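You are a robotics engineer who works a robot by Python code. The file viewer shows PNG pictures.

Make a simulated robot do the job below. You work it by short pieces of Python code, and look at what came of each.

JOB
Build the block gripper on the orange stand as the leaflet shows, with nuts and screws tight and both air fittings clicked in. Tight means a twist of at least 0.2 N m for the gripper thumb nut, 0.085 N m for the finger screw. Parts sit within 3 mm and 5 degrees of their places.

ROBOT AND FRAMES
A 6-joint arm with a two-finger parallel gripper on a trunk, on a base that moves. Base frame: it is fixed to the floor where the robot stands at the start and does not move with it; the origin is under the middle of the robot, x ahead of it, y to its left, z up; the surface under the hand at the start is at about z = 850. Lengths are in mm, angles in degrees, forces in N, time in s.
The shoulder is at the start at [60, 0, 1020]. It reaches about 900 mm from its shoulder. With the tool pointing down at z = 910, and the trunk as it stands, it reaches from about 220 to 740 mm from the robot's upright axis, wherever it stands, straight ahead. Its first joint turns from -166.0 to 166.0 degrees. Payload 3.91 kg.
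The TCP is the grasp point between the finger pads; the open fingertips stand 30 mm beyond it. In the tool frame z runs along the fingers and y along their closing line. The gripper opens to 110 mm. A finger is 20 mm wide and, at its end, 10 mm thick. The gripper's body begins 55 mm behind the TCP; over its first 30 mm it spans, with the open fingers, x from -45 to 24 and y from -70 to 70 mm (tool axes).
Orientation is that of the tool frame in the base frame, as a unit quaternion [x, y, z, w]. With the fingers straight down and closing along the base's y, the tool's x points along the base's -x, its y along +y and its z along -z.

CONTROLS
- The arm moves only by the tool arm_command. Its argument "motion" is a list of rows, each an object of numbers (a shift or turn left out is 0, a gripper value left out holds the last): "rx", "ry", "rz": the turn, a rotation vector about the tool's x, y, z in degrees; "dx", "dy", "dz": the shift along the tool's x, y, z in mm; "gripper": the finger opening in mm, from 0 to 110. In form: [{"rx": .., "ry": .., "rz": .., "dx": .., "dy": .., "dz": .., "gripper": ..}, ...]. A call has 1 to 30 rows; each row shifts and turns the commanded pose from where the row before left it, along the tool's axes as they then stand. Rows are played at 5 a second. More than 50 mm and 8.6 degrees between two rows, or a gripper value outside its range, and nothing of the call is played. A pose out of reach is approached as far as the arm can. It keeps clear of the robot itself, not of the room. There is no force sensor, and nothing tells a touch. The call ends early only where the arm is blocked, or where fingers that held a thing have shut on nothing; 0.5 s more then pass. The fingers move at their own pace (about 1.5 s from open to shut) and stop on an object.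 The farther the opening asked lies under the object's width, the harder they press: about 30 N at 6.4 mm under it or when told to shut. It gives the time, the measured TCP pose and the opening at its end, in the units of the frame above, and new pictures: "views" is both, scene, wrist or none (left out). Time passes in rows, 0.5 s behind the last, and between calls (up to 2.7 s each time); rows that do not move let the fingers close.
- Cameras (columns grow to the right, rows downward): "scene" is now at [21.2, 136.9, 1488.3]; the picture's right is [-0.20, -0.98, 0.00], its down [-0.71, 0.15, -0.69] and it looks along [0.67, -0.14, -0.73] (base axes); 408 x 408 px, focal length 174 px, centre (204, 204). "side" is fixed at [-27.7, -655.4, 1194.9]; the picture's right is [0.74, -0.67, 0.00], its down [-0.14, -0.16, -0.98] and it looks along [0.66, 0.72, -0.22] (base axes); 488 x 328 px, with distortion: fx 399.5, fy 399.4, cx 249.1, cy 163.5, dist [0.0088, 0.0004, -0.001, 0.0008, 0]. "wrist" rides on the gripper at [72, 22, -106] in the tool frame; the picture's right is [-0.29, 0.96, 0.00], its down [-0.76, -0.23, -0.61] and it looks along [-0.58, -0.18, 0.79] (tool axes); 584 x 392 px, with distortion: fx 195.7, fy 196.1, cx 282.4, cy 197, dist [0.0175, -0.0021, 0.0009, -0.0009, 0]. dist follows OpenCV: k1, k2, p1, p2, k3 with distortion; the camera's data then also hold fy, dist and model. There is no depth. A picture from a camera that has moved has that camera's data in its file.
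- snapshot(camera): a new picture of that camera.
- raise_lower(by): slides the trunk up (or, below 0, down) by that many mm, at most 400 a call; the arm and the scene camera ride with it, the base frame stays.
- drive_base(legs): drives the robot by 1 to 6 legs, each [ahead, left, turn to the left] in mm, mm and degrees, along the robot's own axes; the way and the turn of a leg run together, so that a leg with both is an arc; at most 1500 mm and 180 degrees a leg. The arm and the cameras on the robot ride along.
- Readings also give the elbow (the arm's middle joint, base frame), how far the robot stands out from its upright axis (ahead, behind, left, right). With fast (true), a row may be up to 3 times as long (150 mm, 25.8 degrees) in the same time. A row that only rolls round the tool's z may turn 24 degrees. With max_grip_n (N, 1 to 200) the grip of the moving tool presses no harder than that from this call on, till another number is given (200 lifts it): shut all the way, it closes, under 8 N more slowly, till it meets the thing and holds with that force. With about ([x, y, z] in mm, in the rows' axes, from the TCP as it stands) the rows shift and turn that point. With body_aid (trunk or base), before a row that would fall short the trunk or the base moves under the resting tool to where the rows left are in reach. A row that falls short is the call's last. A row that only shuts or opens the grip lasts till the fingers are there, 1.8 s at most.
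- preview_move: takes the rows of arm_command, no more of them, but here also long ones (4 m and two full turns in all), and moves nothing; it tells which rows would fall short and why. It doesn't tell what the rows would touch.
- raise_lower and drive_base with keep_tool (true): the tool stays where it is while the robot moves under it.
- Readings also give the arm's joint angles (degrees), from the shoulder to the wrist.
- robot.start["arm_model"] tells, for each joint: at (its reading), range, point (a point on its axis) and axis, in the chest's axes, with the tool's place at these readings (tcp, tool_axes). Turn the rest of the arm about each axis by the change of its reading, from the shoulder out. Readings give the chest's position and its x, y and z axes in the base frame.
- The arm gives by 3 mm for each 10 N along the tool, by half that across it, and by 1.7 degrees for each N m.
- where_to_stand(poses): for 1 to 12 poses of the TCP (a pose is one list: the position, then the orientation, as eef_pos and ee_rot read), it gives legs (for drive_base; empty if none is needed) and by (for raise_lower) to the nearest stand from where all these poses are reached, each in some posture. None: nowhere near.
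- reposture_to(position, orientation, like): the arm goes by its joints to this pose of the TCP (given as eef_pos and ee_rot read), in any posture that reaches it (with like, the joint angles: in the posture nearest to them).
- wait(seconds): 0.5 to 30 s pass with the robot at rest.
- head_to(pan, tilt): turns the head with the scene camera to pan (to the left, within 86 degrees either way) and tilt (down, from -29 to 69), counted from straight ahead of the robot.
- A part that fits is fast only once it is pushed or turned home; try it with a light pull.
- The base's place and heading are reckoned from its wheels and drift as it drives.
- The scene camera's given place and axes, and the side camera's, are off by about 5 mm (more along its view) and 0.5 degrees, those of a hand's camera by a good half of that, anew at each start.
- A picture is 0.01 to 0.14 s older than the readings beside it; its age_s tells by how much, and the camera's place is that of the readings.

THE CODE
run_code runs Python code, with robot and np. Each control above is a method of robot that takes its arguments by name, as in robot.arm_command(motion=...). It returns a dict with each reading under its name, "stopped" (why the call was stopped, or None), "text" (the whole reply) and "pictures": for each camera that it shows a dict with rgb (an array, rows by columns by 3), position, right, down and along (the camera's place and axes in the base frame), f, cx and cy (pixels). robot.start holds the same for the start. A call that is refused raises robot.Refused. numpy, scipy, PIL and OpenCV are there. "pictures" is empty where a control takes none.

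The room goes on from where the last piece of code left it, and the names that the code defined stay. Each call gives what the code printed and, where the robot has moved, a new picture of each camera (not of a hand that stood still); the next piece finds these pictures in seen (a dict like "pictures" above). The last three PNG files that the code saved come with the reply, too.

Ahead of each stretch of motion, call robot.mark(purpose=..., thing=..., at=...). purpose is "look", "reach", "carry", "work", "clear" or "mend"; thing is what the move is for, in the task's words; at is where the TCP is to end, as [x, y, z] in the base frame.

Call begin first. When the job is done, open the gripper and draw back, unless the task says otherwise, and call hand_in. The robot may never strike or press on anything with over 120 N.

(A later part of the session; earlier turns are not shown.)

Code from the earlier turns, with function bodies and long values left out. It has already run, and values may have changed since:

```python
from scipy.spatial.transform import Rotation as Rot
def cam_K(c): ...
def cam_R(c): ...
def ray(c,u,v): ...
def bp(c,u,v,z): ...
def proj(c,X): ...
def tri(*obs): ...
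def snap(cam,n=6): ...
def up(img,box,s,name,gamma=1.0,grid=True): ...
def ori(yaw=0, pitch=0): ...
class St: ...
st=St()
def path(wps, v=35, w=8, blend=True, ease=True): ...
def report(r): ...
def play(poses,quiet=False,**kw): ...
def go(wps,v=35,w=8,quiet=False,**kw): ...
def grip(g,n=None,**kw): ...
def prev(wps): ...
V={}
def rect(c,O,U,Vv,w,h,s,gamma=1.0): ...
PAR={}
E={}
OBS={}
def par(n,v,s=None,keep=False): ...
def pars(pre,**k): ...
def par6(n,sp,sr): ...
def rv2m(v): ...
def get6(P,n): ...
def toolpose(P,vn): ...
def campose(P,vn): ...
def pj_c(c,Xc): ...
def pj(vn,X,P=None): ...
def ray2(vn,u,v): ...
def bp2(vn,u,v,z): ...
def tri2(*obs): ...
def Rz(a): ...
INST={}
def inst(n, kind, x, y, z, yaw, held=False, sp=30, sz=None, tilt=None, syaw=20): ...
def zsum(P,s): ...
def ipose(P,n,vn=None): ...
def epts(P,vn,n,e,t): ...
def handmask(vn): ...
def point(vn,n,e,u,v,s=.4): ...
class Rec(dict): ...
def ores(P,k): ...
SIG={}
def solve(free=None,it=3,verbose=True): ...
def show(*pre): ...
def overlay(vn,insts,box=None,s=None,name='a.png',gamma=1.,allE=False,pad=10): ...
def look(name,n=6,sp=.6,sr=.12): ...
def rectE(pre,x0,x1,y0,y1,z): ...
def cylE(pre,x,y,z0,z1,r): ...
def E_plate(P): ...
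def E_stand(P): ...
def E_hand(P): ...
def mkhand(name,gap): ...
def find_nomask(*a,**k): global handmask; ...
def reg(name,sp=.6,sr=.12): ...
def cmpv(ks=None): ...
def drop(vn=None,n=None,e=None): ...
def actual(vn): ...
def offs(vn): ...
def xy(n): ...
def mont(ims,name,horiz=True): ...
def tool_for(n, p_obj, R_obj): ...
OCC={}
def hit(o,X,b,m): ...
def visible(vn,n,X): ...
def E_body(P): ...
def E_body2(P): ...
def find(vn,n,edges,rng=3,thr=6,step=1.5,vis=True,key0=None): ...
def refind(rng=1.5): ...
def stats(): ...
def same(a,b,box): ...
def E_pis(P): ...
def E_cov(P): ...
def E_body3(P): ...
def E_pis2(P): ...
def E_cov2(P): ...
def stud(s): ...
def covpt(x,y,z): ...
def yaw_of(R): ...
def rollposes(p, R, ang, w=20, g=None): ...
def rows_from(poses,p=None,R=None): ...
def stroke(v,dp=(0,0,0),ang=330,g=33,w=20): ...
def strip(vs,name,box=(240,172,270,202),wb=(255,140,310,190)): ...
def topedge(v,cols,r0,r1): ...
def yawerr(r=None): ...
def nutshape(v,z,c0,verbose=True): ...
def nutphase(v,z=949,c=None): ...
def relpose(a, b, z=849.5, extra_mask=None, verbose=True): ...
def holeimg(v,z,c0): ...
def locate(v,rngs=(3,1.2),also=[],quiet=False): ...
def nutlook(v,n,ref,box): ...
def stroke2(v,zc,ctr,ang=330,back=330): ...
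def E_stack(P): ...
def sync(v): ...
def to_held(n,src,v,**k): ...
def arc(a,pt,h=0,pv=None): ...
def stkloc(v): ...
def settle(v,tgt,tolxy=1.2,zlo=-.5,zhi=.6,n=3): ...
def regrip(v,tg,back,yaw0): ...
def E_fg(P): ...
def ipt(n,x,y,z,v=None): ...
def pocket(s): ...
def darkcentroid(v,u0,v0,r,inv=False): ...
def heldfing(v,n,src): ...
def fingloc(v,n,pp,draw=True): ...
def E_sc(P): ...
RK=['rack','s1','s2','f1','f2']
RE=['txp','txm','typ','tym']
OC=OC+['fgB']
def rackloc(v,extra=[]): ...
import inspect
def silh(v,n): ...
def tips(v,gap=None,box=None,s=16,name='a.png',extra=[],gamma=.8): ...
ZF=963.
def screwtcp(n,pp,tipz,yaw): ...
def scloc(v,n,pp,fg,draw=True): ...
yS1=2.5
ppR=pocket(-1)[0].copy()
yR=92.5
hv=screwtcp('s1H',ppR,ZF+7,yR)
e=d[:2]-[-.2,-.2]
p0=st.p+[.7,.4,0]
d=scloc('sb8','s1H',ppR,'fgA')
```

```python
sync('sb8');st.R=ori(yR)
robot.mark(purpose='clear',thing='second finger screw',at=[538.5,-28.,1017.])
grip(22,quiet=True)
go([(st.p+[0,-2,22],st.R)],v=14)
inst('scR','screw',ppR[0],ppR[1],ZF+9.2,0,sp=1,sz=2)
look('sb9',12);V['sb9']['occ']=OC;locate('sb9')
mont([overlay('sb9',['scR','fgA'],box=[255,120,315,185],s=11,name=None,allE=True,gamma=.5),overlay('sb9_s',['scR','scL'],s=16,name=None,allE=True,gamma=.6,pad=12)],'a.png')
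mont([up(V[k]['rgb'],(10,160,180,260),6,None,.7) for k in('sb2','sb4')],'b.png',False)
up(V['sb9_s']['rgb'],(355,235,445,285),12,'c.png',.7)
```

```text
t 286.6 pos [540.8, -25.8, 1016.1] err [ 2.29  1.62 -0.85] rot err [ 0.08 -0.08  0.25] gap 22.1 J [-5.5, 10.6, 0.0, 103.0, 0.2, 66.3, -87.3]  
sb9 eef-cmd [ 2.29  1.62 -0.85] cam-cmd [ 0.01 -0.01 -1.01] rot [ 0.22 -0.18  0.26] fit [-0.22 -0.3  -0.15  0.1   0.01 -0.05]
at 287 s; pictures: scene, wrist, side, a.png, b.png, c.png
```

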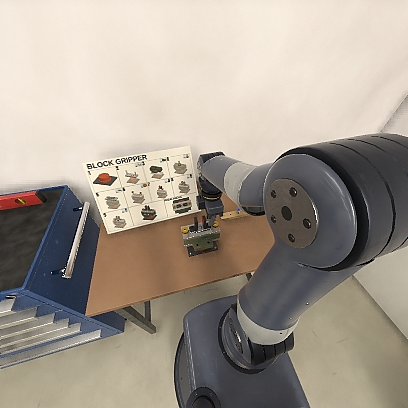

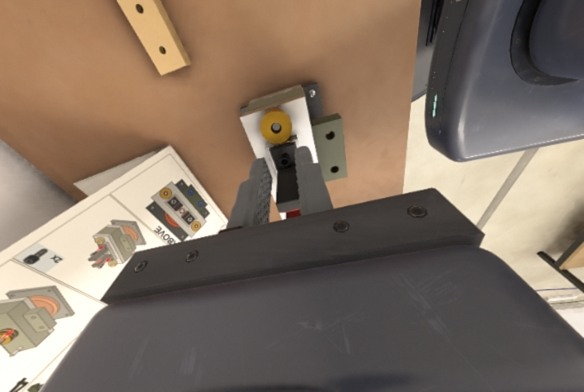

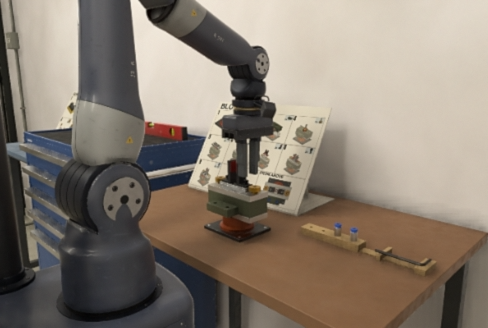

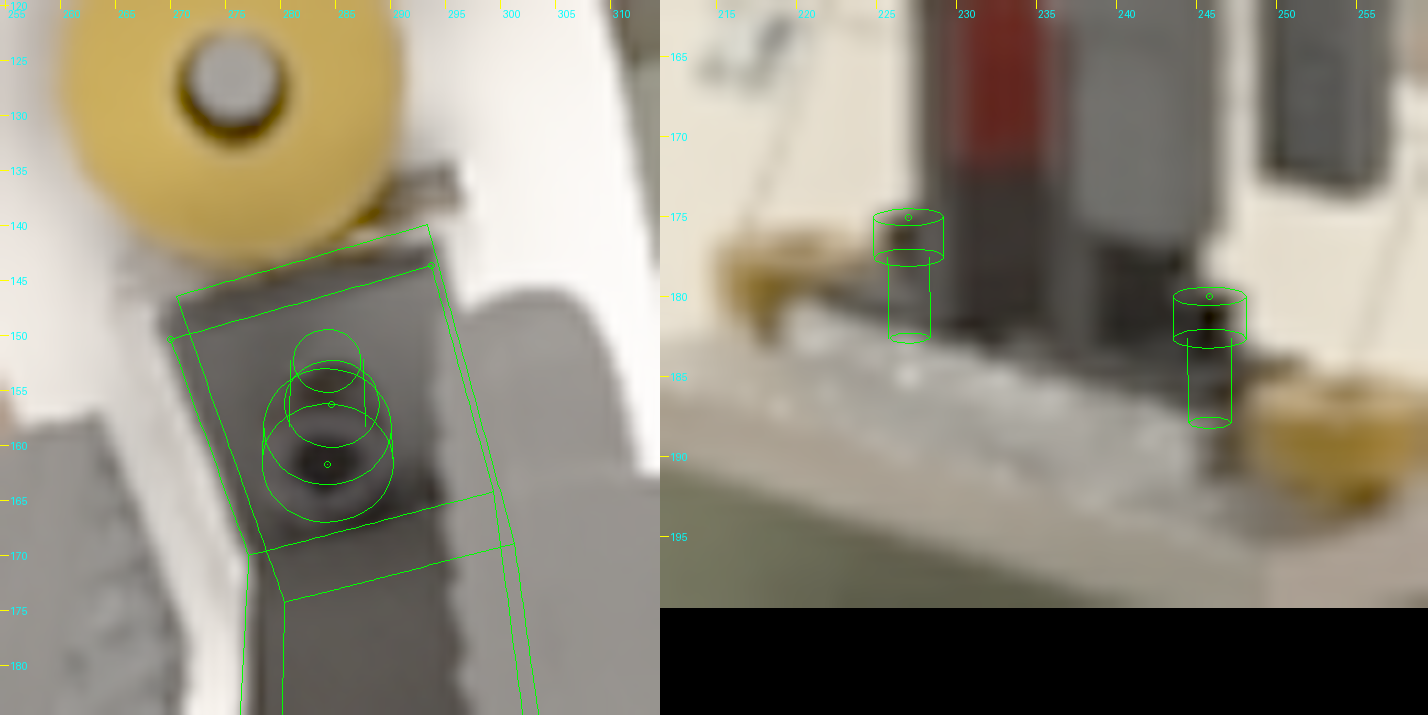

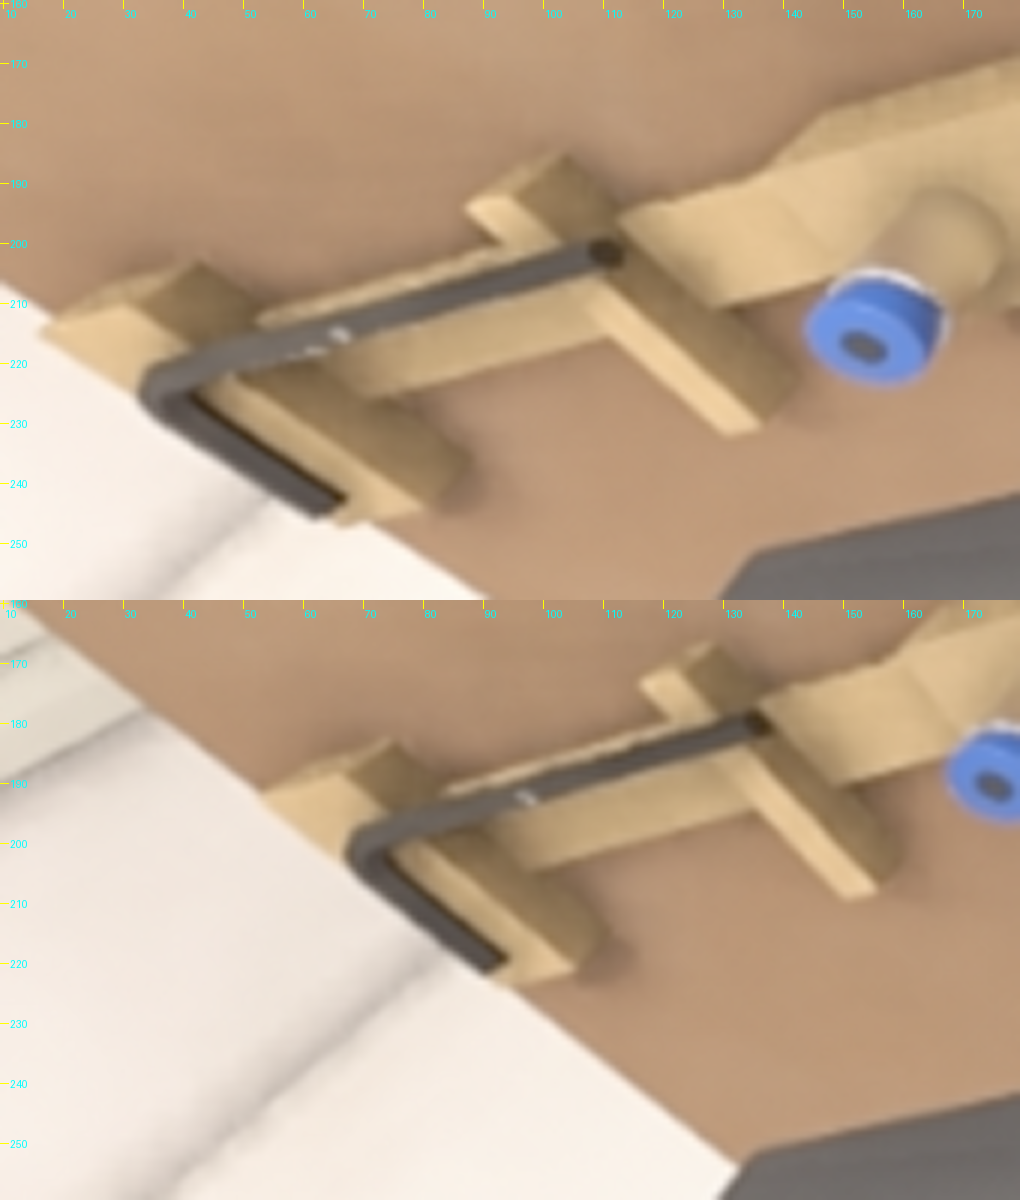

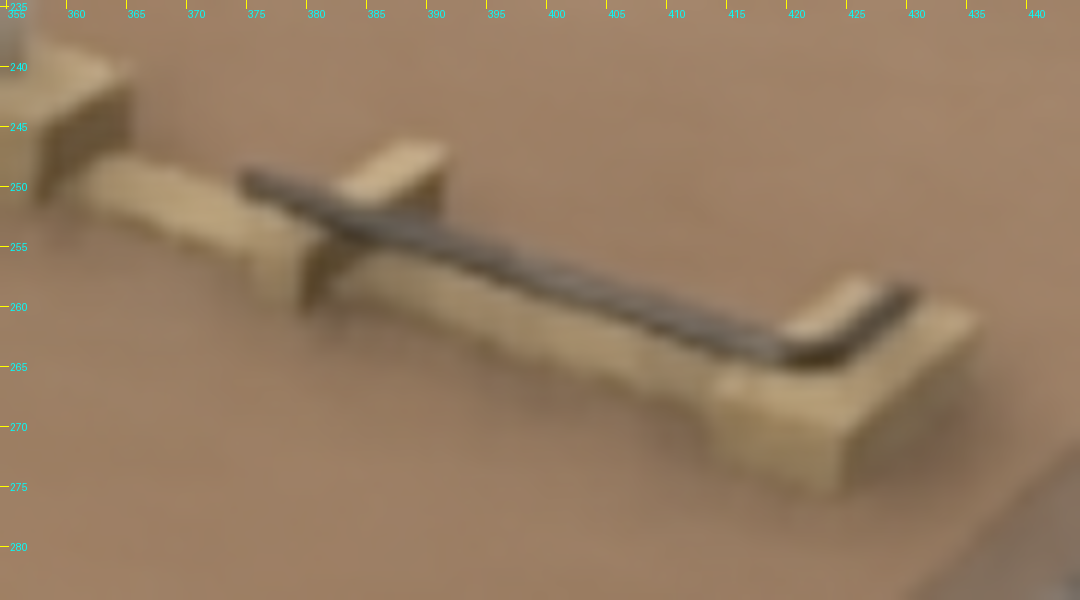

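```python
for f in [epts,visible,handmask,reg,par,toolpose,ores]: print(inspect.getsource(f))
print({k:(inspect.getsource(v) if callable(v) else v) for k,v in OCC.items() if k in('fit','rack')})
par('ky.L',91.5,3);par('ky.S',34,3);par('ky.r',2.7,.2)
def E_ky(P):
    L,S,r=P['ky.L'],P['ky.S'],P['ky.r']
    return {'ll':('S',(0,0,1),(0,0,L-9),r),'lr':('S',(0,0,1),(0,0,L-9),-r),'sl':('S',(9,0,L),(S-1,0,L),r),'sr':('S',(9,0,L),(S-1,0,L),-r),'tip':('C',(0,0,0),r),'c':('P',(0,0,0)),'e':('P',(S,0,L))}
E['key']=E_ky
inst('key0','key',642.2,-282.6,863.6,2.5,sp=3,sz=1.5,syaw=3);INST['key0']['R0']=np.array([[1,0,0],[0,0,-1],[0,1,0.]])
mont([overlay(v,['key0'],name=None,s=8,allE=True,gamma=.7,pad=6) for v in('sb2','sb4','sb9_s')],'a.png',False)
```

```text
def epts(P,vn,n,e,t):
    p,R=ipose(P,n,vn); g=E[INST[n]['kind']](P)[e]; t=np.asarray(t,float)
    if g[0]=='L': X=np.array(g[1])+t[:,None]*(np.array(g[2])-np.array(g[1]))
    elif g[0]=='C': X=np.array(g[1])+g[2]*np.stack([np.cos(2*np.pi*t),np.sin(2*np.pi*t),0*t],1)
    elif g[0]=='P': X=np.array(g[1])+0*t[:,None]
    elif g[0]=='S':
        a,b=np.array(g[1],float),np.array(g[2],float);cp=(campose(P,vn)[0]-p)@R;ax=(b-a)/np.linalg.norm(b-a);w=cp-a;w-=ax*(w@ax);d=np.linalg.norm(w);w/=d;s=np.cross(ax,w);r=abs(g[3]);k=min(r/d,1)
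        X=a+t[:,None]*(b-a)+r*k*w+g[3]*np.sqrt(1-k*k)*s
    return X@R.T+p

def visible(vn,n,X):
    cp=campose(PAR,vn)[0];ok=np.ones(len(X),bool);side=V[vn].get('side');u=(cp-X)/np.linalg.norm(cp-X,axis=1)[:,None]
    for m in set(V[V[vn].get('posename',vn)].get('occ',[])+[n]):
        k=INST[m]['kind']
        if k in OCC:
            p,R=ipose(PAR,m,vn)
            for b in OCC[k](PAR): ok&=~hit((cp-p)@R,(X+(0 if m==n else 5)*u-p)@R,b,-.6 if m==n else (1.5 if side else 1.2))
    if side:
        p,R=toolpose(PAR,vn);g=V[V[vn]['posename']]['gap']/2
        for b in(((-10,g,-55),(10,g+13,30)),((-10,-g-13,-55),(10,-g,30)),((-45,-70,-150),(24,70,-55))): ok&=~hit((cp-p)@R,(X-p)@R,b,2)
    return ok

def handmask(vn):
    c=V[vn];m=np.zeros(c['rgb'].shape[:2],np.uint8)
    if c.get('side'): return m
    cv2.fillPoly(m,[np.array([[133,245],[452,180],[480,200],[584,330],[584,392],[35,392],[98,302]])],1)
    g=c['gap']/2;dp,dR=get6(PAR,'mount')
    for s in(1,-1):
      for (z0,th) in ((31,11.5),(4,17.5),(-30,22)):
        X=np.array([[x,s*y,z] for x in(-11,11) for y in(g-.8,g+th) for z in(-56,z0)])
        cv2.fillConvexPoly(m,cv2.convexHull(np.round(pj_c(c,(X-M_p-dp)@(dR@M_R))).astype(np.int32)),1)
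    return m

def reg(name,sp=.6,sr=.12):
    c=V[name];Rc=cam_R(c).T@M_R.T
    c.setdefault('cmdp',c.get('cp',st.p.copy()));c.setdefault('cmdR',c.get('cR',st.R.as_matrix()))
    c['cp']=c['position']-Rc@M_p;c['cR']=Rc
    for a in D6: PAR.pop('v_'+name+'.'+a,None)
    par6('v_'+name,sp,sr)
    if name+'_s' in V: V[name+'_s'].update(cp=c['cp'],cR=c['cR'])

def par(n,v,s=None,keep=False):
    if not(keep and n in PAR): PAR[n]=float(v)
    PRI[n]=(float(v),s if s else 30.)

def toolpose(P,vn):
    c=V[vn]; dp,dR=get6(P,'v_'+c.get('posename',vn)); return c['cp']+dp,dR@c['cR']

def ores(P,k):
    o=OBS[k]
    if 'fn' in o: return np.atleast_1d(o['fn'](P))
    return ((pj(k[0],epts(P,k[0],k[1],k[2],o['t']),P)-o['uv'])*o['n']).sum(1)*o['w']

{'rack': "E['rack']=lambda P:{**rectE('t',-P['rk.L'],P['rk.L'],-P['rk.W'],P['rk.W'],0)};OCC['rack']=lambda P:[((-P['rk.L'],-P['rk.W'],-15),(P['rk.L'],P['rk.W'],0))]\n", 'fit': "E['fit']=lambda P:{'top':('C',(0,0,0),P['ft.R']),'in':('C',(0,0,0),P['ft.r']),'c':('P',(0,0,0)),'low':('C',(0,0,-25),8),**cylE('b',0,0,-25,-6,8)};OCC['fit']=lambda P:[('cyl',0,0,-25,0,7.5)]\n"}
at 287 s; pictures: a.png
```

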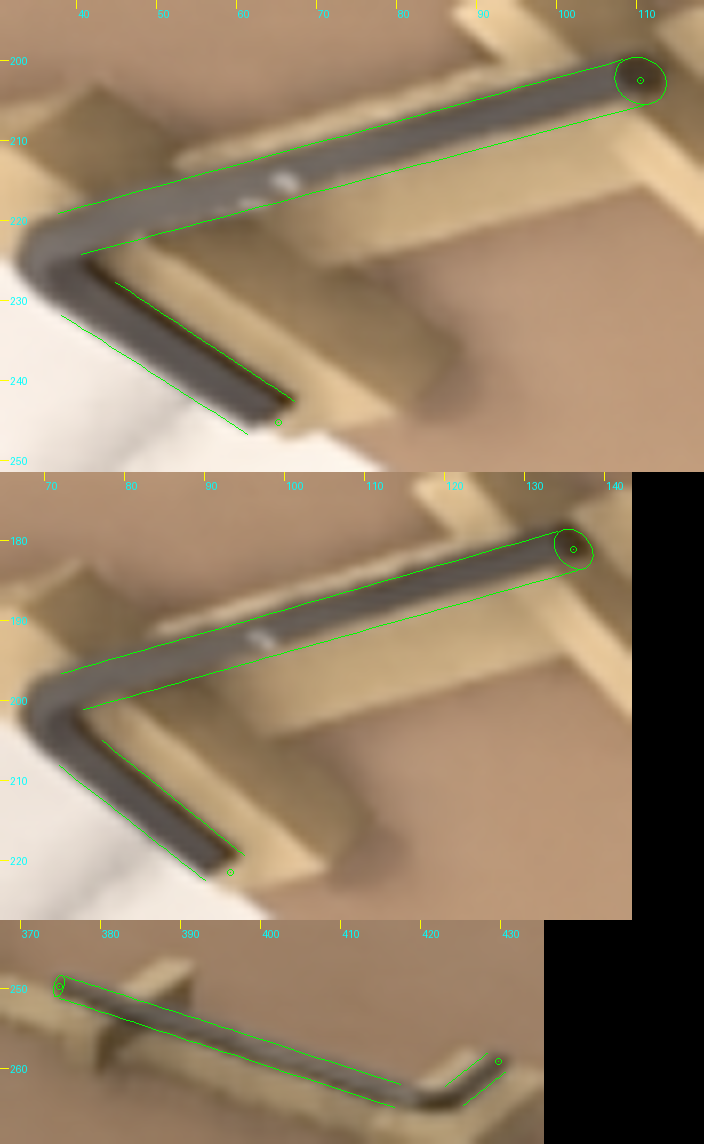

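```python
KE=['ll','lr','sl','sr']
for rng in(2,1.2):
    for v in('sb1','sb2','sb4','sb9_s'): find(v,'key0',KE,rng,vis=False)
    point('sb2','key0','c',110.2,201.6);point('sb4','key0','c',135.5,180.3);point('sb2','key0','e',64.3,244.2,.6);point('sb4','key0','e',92.4,220.4,.6)
    solve(['key0.','ky.'])
print({k:(round(PAR[k],2),round(SIG[k],2)) for k in PAR if k.startswith(('key0','ky.'))})
for nm,obs in dict(bigA=[('sb2',31.5,209.7),('sb4',66,188.5)],bigB=[('sb2',80.5,244.5),('sb4',105.8,221.2)],smA=[('sb2',93.5,191.7),('sb4',121.5,170.8)],smB=[('sb2',130,232.3),('sb4',150.5,209.3)],strip=[('sb2',71.5,226),('sb4',98.5,204.8)],strip2=[('sb2',112.5,215.5),('sb4',135.5,195)],foot=[('sb2',42.5,202.5),('sb4',74.7,182.5)]).items():
    try: print(nm,tri2(obs))
    except Exception as ex: print(nm,tri2(*obs))
mont([overlay(v,['key0'],name=None,s=8,allE=True,gamma=.7,pad=6) for v in('sb2','sb4','sb9_s')],'a.png',False)
```

```text
median px 0.21 n 392
median px 0.21 n 385
{'ky.L': (np.float64(91.64), np.float64(0.4)), 'ky.S': (np.float64(32.77), np.float64(0.5)), 'ky.r': (np.float64(2.76), np.float64(0.05)), 'key0.x': (np.float64(641.27), np.float64(0.18)), 'key0.y': (np.float64(-282.66), np.float64(0.38)), 'key0.yaw': (np.float64(2.88), np.float64(0.21)), 'key0.z': (np.float64(863.3), np.float64(0.13))}
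bigA (array([ 635.74, -373.4 ,  854.7 ]), [array([-0.3, -0.2]), array([0.2, 0.2])])
bigB (array([ 685.61, -362.34,  860.31]), [array([-0.2, -0.1]), array([0.2, 0.1])])
smA (array([ 629.14, -290.54,  861.36]), [array([-0.5, -0.3]), array([0.4, 0.3])])
smB (array([ 680.12, -293.79,  863.12]), [array([-0., -0.]), array([0., 0.])])
strip (array([ 666.25, -363.6 ,  850.46]), [array([-0., -0.]), array([0., 0.])])
strip2 (array([ 663.41, -308.79,  851.69]), [array([0.2, 0.1]), array([-0.2, -0.1])])
foot (array([ 634.  , -367.08,  847.51]), [array([-0.4, -0.2]), array([0.3, 0.2])])
at 287 s; pictures: a.png
```

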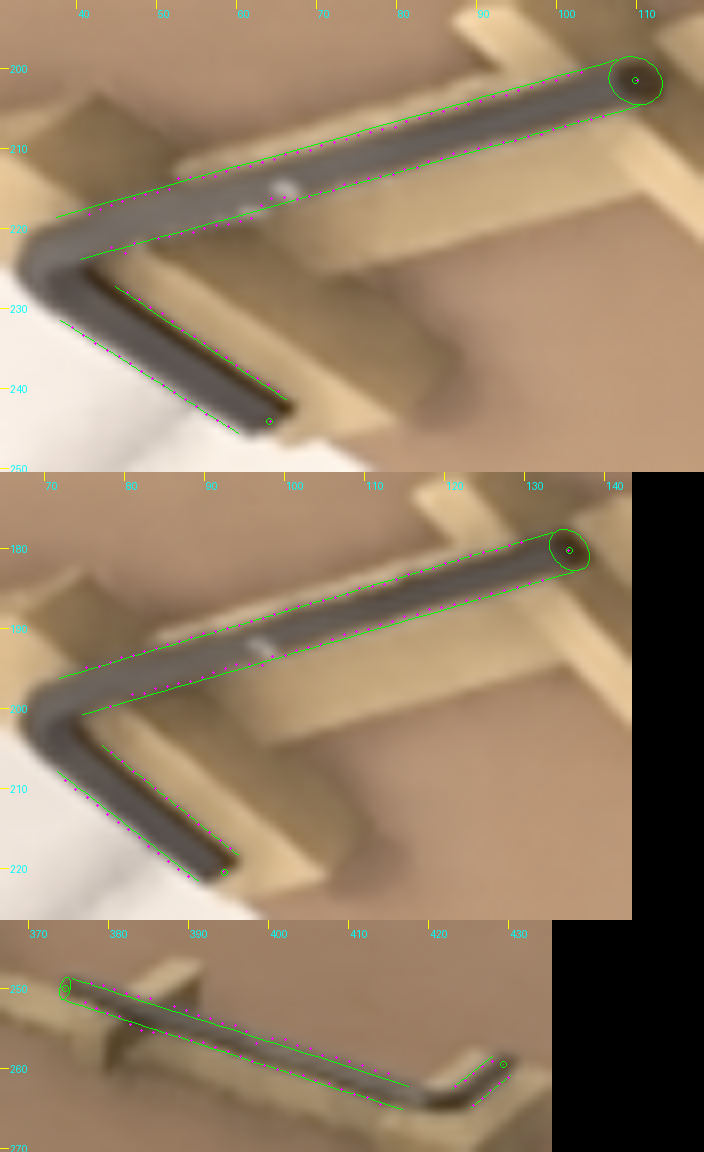

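```python
yK=PAR['key0.yaw']
RK1=ori(yK-90,-45); RK2=ori(yK+90,45)
cor=ipt('key0',0,-8.6,64); tK=cor-RK1.apply([-10,0,30]); print(cor,tK,RK1.apply([0,0,1]),RK2.apply([0,0,1]),tK+RK1.apply([72,22,-106]))
sync('sb9');st.R=ori(yR)
a1=RK1.apply([0,0,1])
W=[([542,-34,1056],st.R),([575,-130,1060],ori(50)),([625,-290,1020],ori(-40,-12)),(tK-a1*25+[0,0,55],ori(yK-90,-40)),(tK-a1*8+[0,0,24],RK1)]
h1=ipt('s1',0,0,0)
prev(W+[(tK,RK1),(tK+[0,10,130],RK1),(tK+[0,10,130],RK1*Rot.from_euler('z',-90,degrees=True)),(tK+[0,10,130],RK2),([643,-138,935],RK2),([643,-170,1000],ori(60,20)),([643,-122,945],ori(yK))])
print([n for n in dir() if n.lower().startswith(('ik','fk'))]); print(robot.start['arm_model']); print({k:v for k,v in st.last.items() if k not in('pictures','text')})
```

```text
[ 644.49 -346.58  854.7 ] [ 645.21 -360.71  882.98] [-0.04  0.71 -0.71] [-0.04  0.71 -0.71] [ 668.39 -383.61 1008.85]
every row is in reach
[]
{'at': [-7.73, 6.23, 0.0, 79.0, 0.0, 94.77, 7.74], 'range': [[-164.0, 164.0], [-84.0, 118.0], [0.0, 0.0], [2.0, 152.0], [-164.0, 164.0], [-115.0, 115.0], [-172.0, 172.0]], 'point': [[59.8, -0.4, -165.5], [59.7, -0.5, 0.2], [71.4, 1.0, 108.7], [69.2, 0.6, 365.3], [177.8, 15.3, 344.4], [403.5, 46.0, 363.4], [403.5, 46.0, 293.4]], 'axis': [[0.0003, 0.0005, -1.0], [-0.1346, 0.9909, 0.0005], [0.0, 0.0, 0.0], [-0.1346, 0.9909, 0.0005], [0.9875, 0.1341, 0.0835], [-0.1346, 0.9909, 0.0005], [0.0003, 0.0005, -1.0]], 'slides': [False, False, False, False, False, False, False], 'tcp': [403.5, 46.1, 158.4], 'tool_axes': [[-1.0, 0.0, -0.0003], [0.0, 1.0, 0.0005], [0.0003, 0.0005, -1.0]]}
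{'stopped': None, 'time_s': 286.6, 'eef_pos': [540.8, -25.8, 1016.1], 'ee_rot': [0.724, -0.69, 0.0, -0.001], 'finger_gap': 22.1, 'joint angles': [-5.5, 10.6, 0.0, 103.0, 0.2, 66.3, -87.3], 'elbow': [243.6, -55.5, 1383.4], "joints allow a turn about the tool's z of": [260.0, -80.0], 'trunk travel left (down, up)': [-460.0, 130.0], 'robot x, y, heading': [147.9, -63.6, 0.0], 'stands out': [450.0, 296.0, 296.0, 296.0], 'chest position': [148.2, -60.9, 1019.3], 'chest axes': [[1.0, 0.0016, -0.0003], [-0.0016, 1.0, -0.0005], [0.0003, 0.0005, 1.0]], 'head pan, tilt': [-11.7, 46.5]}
at 287 s; pictures: scene, wrist, side
```

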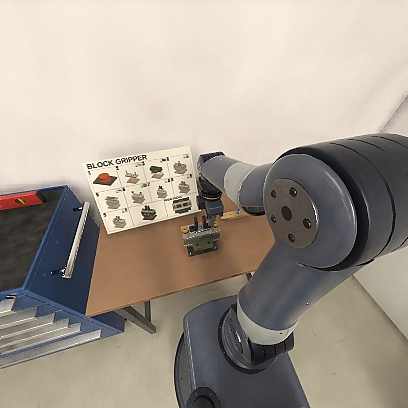

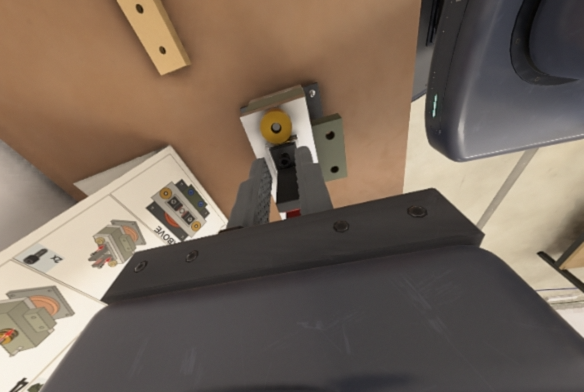

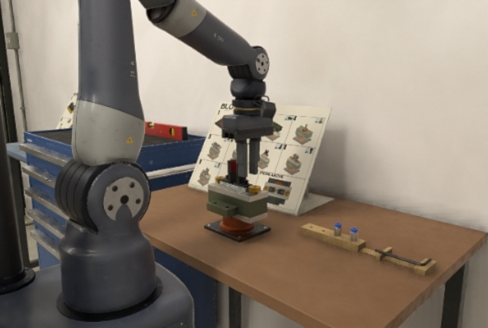

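```python
robot.mark(purpose='reach',thing='hex key',at=[float(x) for x in tK])
go(W,v=28,w=8)
def keyloc(v,n='key0',draw=True,box=None,rack=True):
    look(v);V[v]['occ']=RK+OC
    for rng in(4,2,1.2):
        if rack:
            find(v,'rack',RE,rng)
            for m in('f1','f2'): find(v,m,['top'],rng)
        if n: find(v,n,KE,min(rng,2.5),vis=False)
        solve(['v_'+v+'.'],verbose=False)
    cmpv([v])
    if draw: mont([tips(v,box=box or [230,10,370,230],s=4,name=None,extra=[n or 'f1','rack','f1','f2']),tips(v+'_s',extra=[n or 'f1'],s=14,name=None)],'a.png')
keyloc('ka1');print(actual('ka1')[0]-tK)
```

```text
t 293.3 pos [647.5, -366.5, 912.4] err [ 2.01 -0.14 -0.24] rot err [ 0.34 -0.1   0.14] gap 22.1 J [45.2, 67.2, 0.0, 40.5, 29.8, 106.8, 41.5]  
ka1 eef-cmd [ 2.01 -0.14 -0.24] cam-cmd [ 2.43  0.21 -0.01] rot [ 0.37 -0.14  0.27] fit [-0.75 -0.79 -0.28 -0.06  0.03 -0.04]
[ 1.97 -6.22 29.37]
at 293 s; pictures: scene, wrist, side, a.png
```

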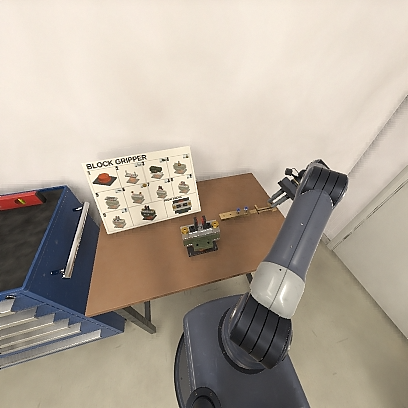

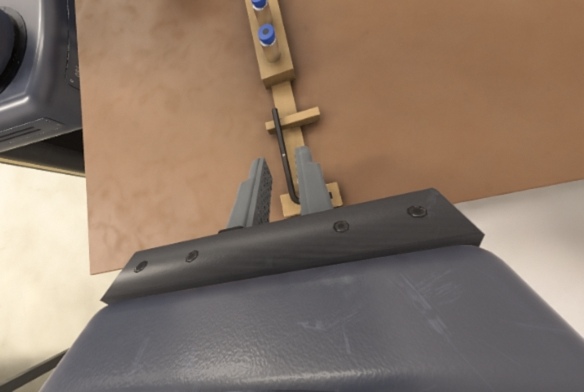

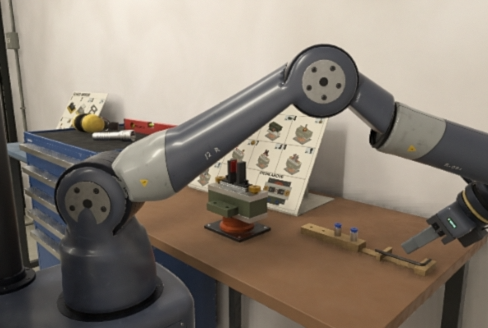

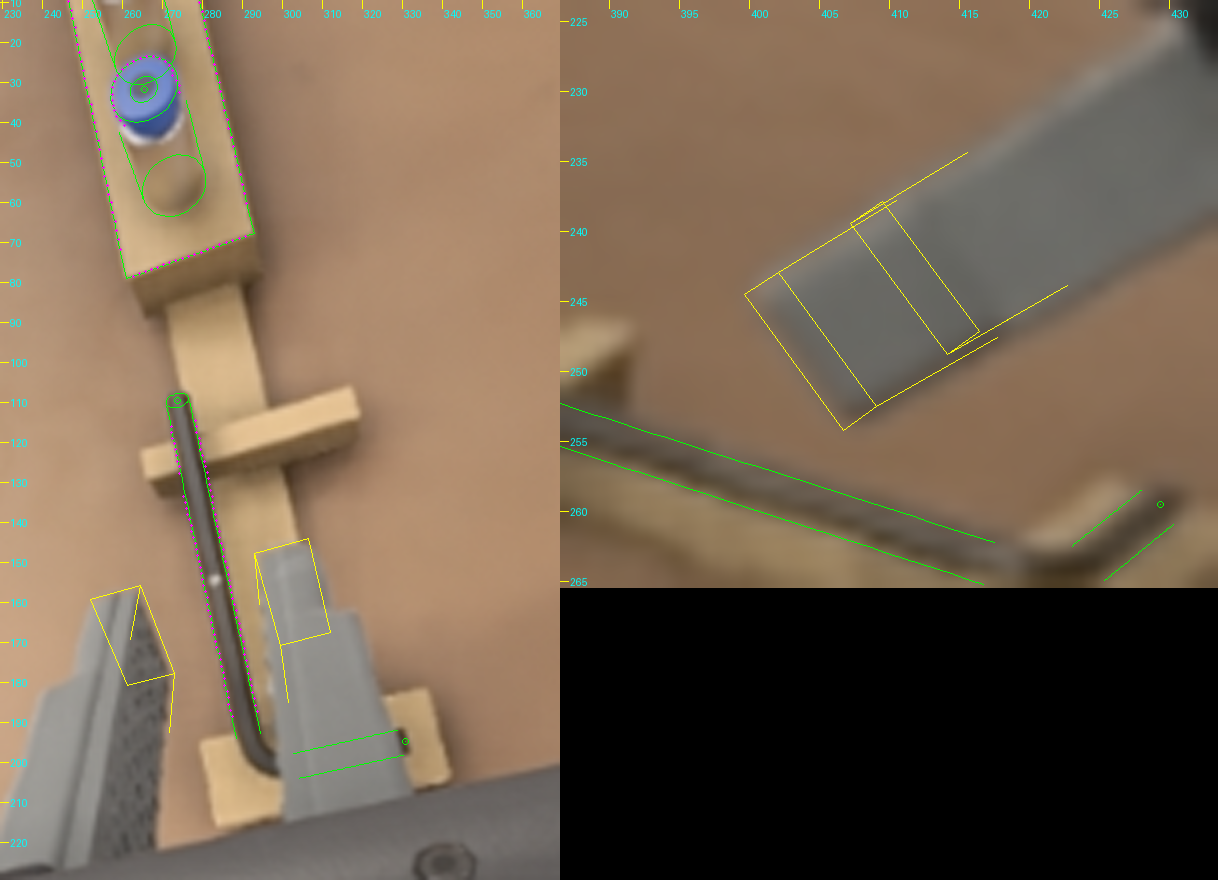

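```python
for z in(849,851,853,855):
    print(z,[np.round((bp2(v,u,w,z)-ipt('key0',0,0,0))@Rz(yK)[:,0],1) for v,u,w in(('ka1',294.7,112.5),('ka1',298.3,124),('ka1',302.3,144),('sb2',71.5,226),('sb2',112.5,215.5),('sb4',98.5,204.8))])
print([np.round(bp2('ka1',u,w,860.8),1) for u,w in((279,194),(283.5,216),(336,181),(342,204.5),(264,121.7),(265,129),(317,105.5),(319,113))])
point('ka1','key0','e',330.7,194.3,.5)
solve(['key0.','ky.','v_ka1.'])
print({k:(round(PAR[k],2),round(SIG[k],2)) for k in PAR if k.startswith(('key0','ky.'))})
```

```text
849 [np.float64(18.2), np.float64(19.2), np.float64(18.6), np.float64(21.7), np.float64(22.1), np.float64(21.5)]
851 [np.float64(18.3), np.float64(19.2), np.float64(18.7), np.float64(20.6), np.float64(21.0), np.float64(20.6)]
853 [np.float64(18.3), np.float64(19.2), np.float64(18.7), np.float64(19.5), np.float64(19.9), np.float64(19.7)]
855 [np.float64(18.4), np.float64(19.3), np.float64(18.7), np.float64(18.4), np.float64(18.8), np.float64(18.8)]
[array([ 633.5, -363.2,  860.8]), array([ 634.6, -383.7,  860.8]), array([ 685.2, -361.1,  860.8]), array([ 686.4, -382. ,  860.8]), array([ 629.4, -290.6,  860.8]), array([ 629.4, -298.2,  860.8]), array([ 681.4, -288.3,  860.8]), array([ 681.9, -295.9,  860.8])]
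median px 0.19 n 584
{'ky.L': (np.float64(91.64), np.float64(0.39)), 'ky.S': (np.float64(32.68), np.float64(0.36)), 'ky.r': (np.float64(2.79), np.float64(0.05)), 'key0.x': (np.float64(641.27), np.float64(0.16)), 'key0.y': (np.float64(-282.67), np.float64(0.37)), 'key0.yaw': (np.float64(2.95), np.float64(0.19)), 'key0.z': (np.float64(863.29), np.float64(0.12))}
at 293 s; pictures: none, as the robot has not moved
```

```python
cor=ipt('key0',0,-7.3,64); tK=cor-RK1.apply([-10,0,30])
e=tK-actual('ka1')[0];print(e)
go([(st.p+e*[.8,1,1],RK1,17)],v=9)
keyloc('ka2');print(actual('ka2')[0]-tK)
```

```text
[ -1.95   6.38 -28.19]
t 294.6 pos [645.1, -359.5, 882.0] err [ 1.17  0.48 -2.45] rot err [ 0.37 -0.13  0.22] gap 19.0 J [45.0, 68.6, 0.0, 43.2, 29.4, 103.2, 39.6]  
ka2 eef-cmd [ 1.17  0.48 -2.45] cam-cmd [ 1.75 -0.58 -0.5 ] rot [ 0.35 -0.07  0.21] fit [-1.04 -0.27 -0.81 -0.05  0.01  0.04]
[-0.63 -0.11 -1.13]
at 295 s; pictures: scene, wrist, side, a.png
```

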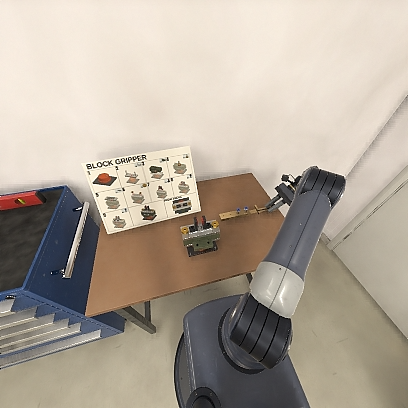

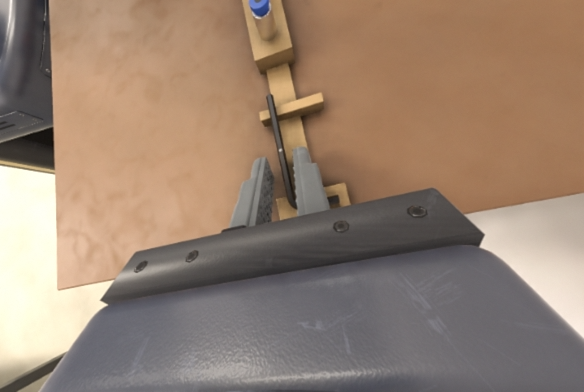

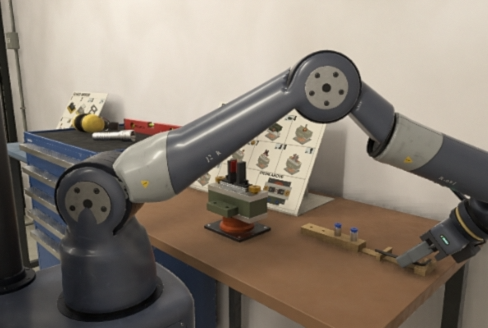

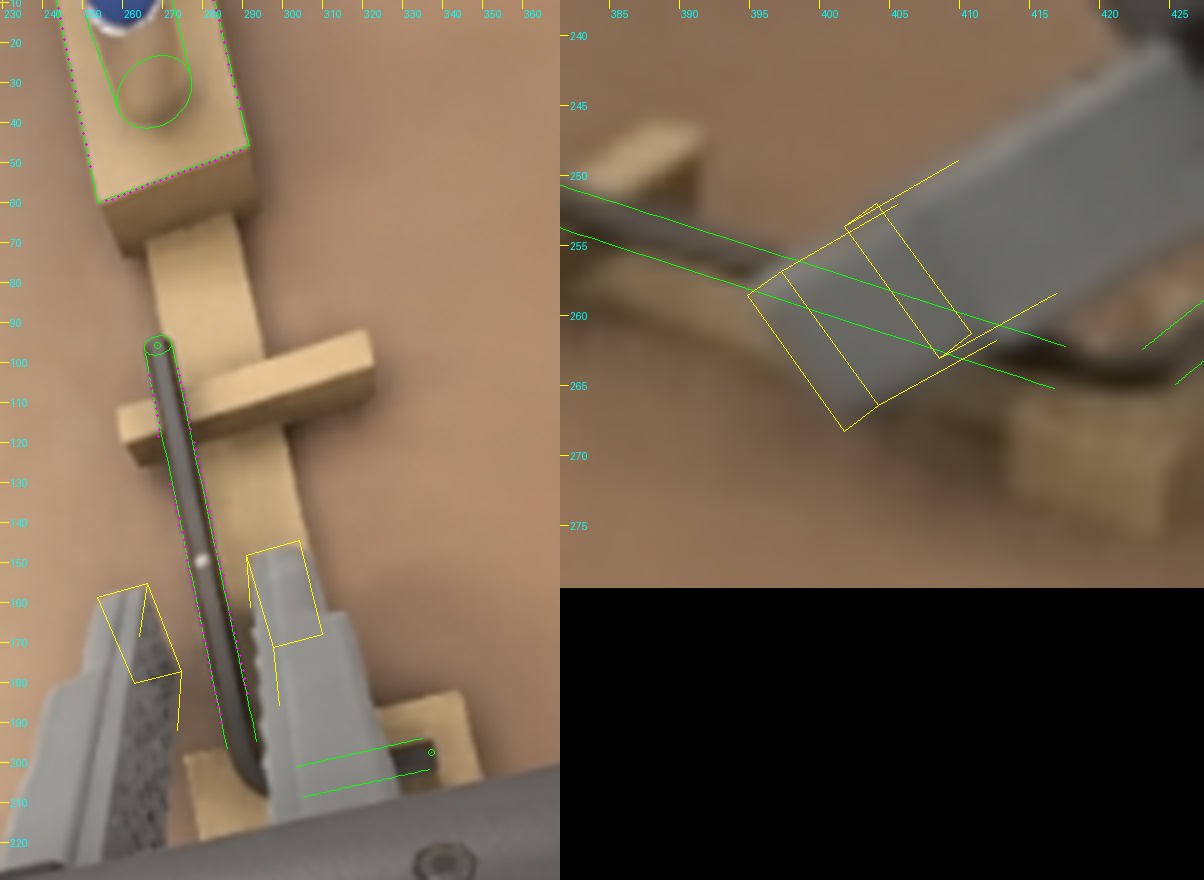

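```python
grip(0,30)
keyloc('ka3',n=None,draw=False);print(actual('ka3')[0]-tK)
mont([tips('ka3',box=[250,80,360,220],s=6,name=None,extra=['key0']),tips('ka3_s',extra=['key0'],box=[368,238,440,280],s=10,name=None)],'a.png')
```

```text
t 295.4 pos [646.5, -359.3, 883.8] err [ 2.57  0.68 -0.65] rot err [ 0.29 -0.06  0.25] gap 5.0 J [44.9, 68.7, 0.0, 42.9, 29.5, 103.4, 39.8]  
ka3 eef-cmd [ 2.57  0.68 -0.65] cam-cmd [ 3.43 -1.12 -1.45] rot [ 0.41 -0.    0.15] fit [-1.63  0.15 -0.11  0.02  0.01  0.16]
[ 0.46 -0.23 -1.38]
at 295 s; pictures: scene, wrist, side, a.png
```

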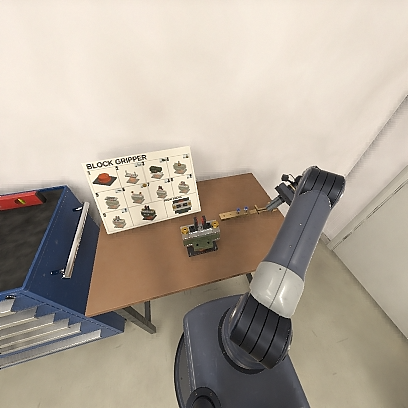

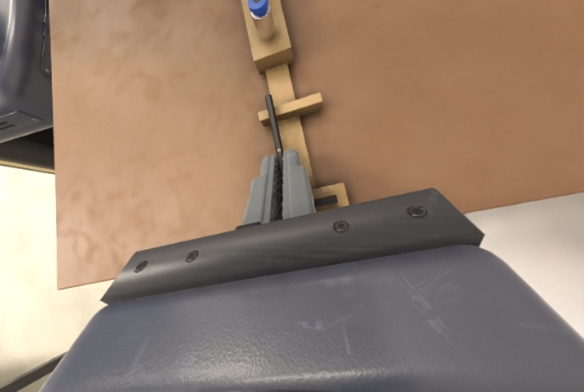

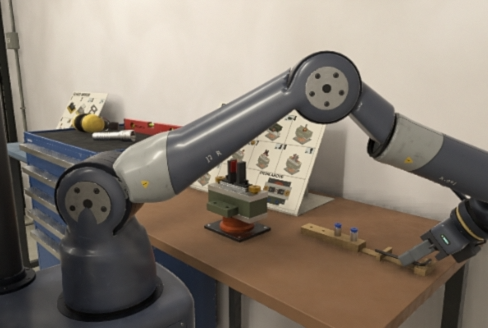

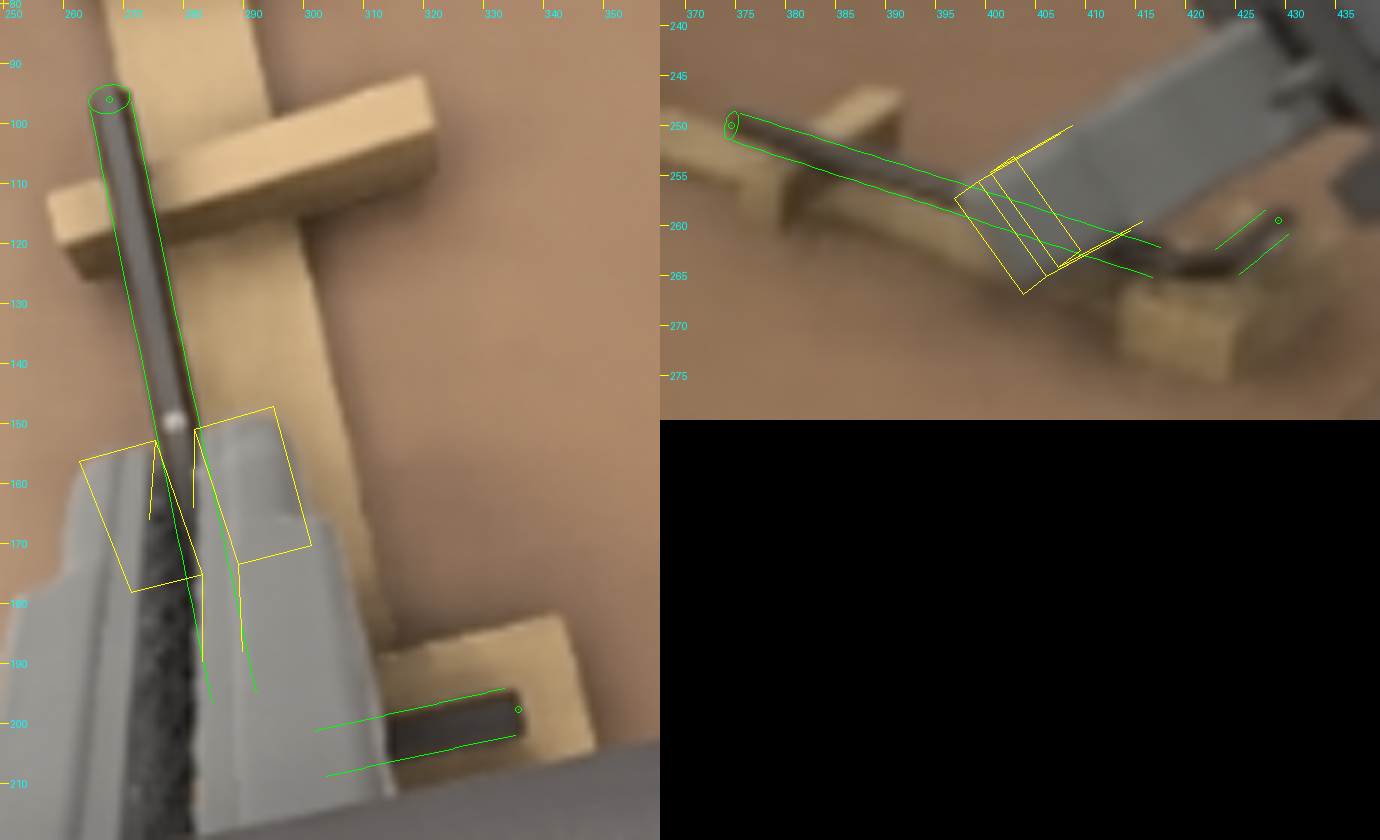

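```python
par('ho.r',3.2,.5)
E['hole']=lambda P:{'top':('C',(0,0,0),P['ho.r']),'c':('P',(0,0,0))}
for n,s in(('h1','s1'),('h2','s2')): inst(n,'hole',PAR[s+'.x'],PAR[s+'.y'],PAR['rack.z'],0,sp=1,sz=.05)
for rng in(1.5,1.):
    for v,n in(('sb4','h1'),('sb4','h2'),('sa5','h2'),('sb2','h2')): find(v,n,['top'],rng,vis=False)
    solve(['h1.','h2.','ho.'])
print(ipt('h1',0,0,0),ipt('h2',0,0,0),PAR['ho.r'])
to_held('keyH','key0','ka3',sp=1,sz=1,tilt=3,syaw=3);print(ipose(PAR,'keyH'))
H1=ipt('h1',0,0,0)
pT,RT=tool_for('keyH',H1+[0,0,10],Rz(yK+180));print(pT,np.degrees((RT*RK2.inv()).as_rotvec()))
sync('ka3');st.R=RK1
robot.mark(purpose='carry',thing='hex key',at=[float(x) for x in pT-[0,0,19]])
rl=lambda a:RK1*Rot.from_euler('z',-a,degrees=True)
Wk=[(st.p+[0,0,25],RK1),([646,-345,960],rl(35)),([645,-290,1003],rl(100)),([644,-200,1010],rl(160)),(pT+[0,-6,40],RK2),(pT,RK2)]
go(Wk,v=16,w=8)
keyloc('ka4',n=None,draw=False);print(offs('ka4'))
mont([overlay('ka4',['keyH','h1','rack','f1','f2'],box=[210,0,340,200],s=5,name=None,allE=True,gamma=.8),tips('ka4_s',extra=['keyH','h1'],box=[285,165,335,235],s=14,name=None)],'a.png')
```

```text
median px 0.09 n 34
median px 0.08 n 33
[ 643.73 -122.51  864.7 ] [ 645.11 -154.49  864.7 ] 3.2081291628805992
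(array([-41.06,  -0.11, -69.6 ]), array([[ 0.  , -0.71,  0.7 ],
       [ 1.  ,  0.  , -0.  ],
       [ 0.  ,  0.7 ,  0.71]]))
[ 644.29 -142.11  953.1 ] [-0.42 -0.26  0.01]
t 301.7 pos [643.1, -139.4, 954.5] err [-1.19  2.71  1.4 ] rot err [ 0.26 -0.18  0.11] gap 5.0 J [26.9, 43.5, 0.0, 79.0, 38.4, 85.3, -132.9]  
ka4 eef-cmd [-1.19  2.71  1.4 ] cam-cmd [-1.92  3.48  1.48] rot [ 0.37 -0.08  0.13] fit [-0.14  0.19 -1.64 -0.2   0.02  0.03]
[-2.06  3.67 -0.16]
at 302 s; pictures: scene, wrist, side, a.png
```

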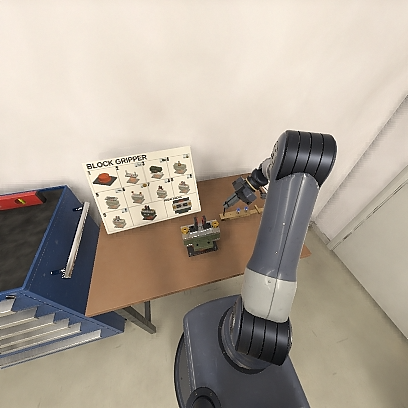

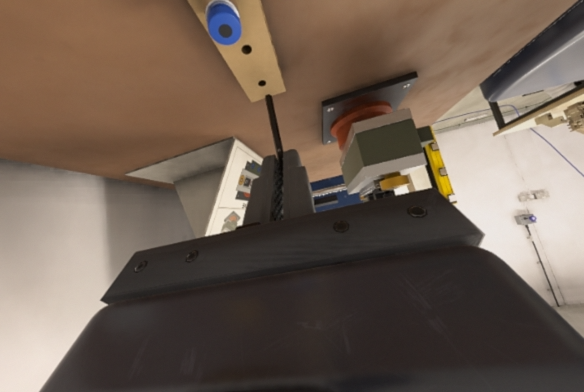

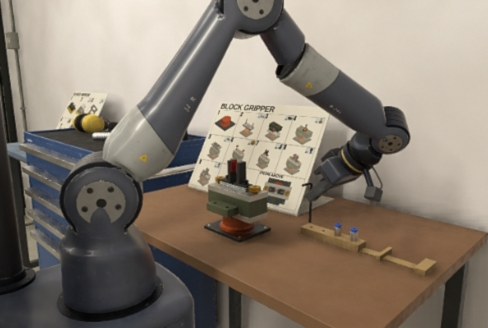

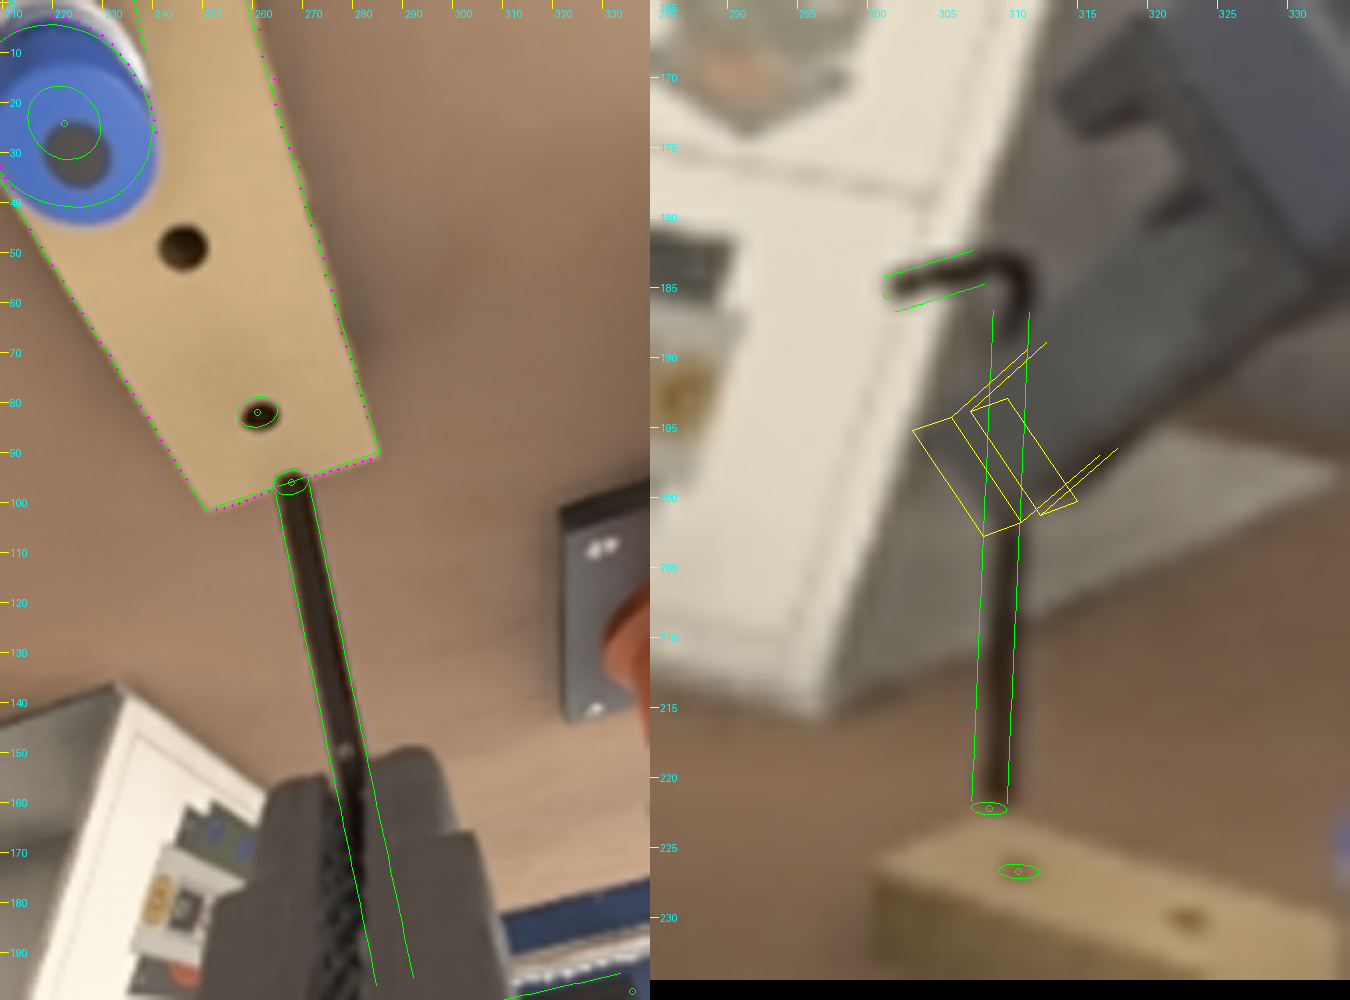

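```python
def lin(v): return (V[v]['rgb']/255.)**1.0
def rodx(v,rows,u0,hw=4):
    # sub-pixel column of a dark rod, per picture row
    g=lin(v).mean(2);out=[]
    for r in rows:
        c=int(round(u0(r) if callable(u0) else u0));us=np.arange(c-hw,c+hw+1);I=g[r,us];bg=np.interp(us,[us[0],us[-1]],[I[0],I[-1]]);w=np.clip(1-I/bg-.08,0,None);out.append((w@us)/w.sum())
    return np.array(out)
def spot(v,u0,v0,r=3):
    g=lin(v).mean(2);ys,xs=np.mgrid[int(round(v0))-r:int(round(v0))+r+1,int(round(u0))-r-1:int(round(u0))+r+2];I=g[ys,xs];w=np.clip(np.median(I)-I-.02,0,None)*(np.hypot((xs-u0)/1.5,ys-v0)<r-.8);return (w*xs).sum()/w.sum(),(w*ys).sum()/w.sum()
def holeloc(v,n=None,holes=('h1','h2'),new=True,extra=[]):
    if new: look(v)
    V[v]['occ']=RK+OC+extra
    for k in [k for k in OBS if k[0]==v]: OBS.pop(k)
    for rng in(3,1.5,1.):
        find(v,'rack',RE,rng)
        if rng<3:
            for m in holes: find(v,m,['top'],rng)
        solve(['v_'+v+'.'],verbose=False)
    cmpv([v])
    if n:
        p,R=ipose(PAR,n,v);print('tip off',p-H1,'axis',np.degrees(R[:2,2]));return p-H1
holeloc('ka4','keyH',new=False)
for rng in(1.5,1):
    find('ka4','keyH',[('ll',.03,.55),('lr',.03,.55)],rng,vis=False);solve(['keyH.'])
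print(ipose(PAR,'keyH')[0]);print(ipose(PAR,'keyH','ka4')[0]-H1)
hs=spot('ka4_s',310.4,226.6);print('hole side',hs,pj('ka4_s',H1),spot('ka4_s',322.7,230.2),pj('ka4_s',ipt('h2',0,0,0)))
rows=np.arange(211,220);us=rodx('ka4_s',rows,309);print(us)
q=pj('ka4_s',np.array([ipt('keyH',0,0,z,'ka4') for z in(0,30)]));print(us-np.interp(rows,q[::-1,1],q[::-1,0]))
mont([overlay('ka4',['keyH','h1','h2','rack'],box=[230,35,300,160],s=8,name=None,allE=True,gamma=.8),tips('ka4_s',extra=['keyH','h1'],box=[285,165,335,235],s=14,name=None)],'a.png')
```

```text
ka4 eef-cmd [-1.19  2.71  1.4 ] cam-cmd [-1.92  3.48  1.48] rot [ 0.37 -0.08  0.13] fit [-0.16 -1.57 -1.29 -0.07  0.01 -0.01]
tip off [-2.38  2.88 10.44] axis [ 0.19 -0.71]
median px 0.08 n 65
median px 0.09 n 65
[-41.06  -0.02 -69.6 ]
[-2.46  2.87 10.44]
hole side (np.float64(310.7882615156018), np.float64(226.6207280832095)) [310.83 226.75] (np.float64(323.01976284584975), np.float64(230.2910784867306)) [322.73 230.56]
[309.81 309.55 309.67 309.73 309.8  309.78 309.71 309.67 309.57]
[ 0.01 -0.21 -0.03  0.07  0.18  0.21  0.19  0.2   0.14]
at 302 s; pictures: a.png
```

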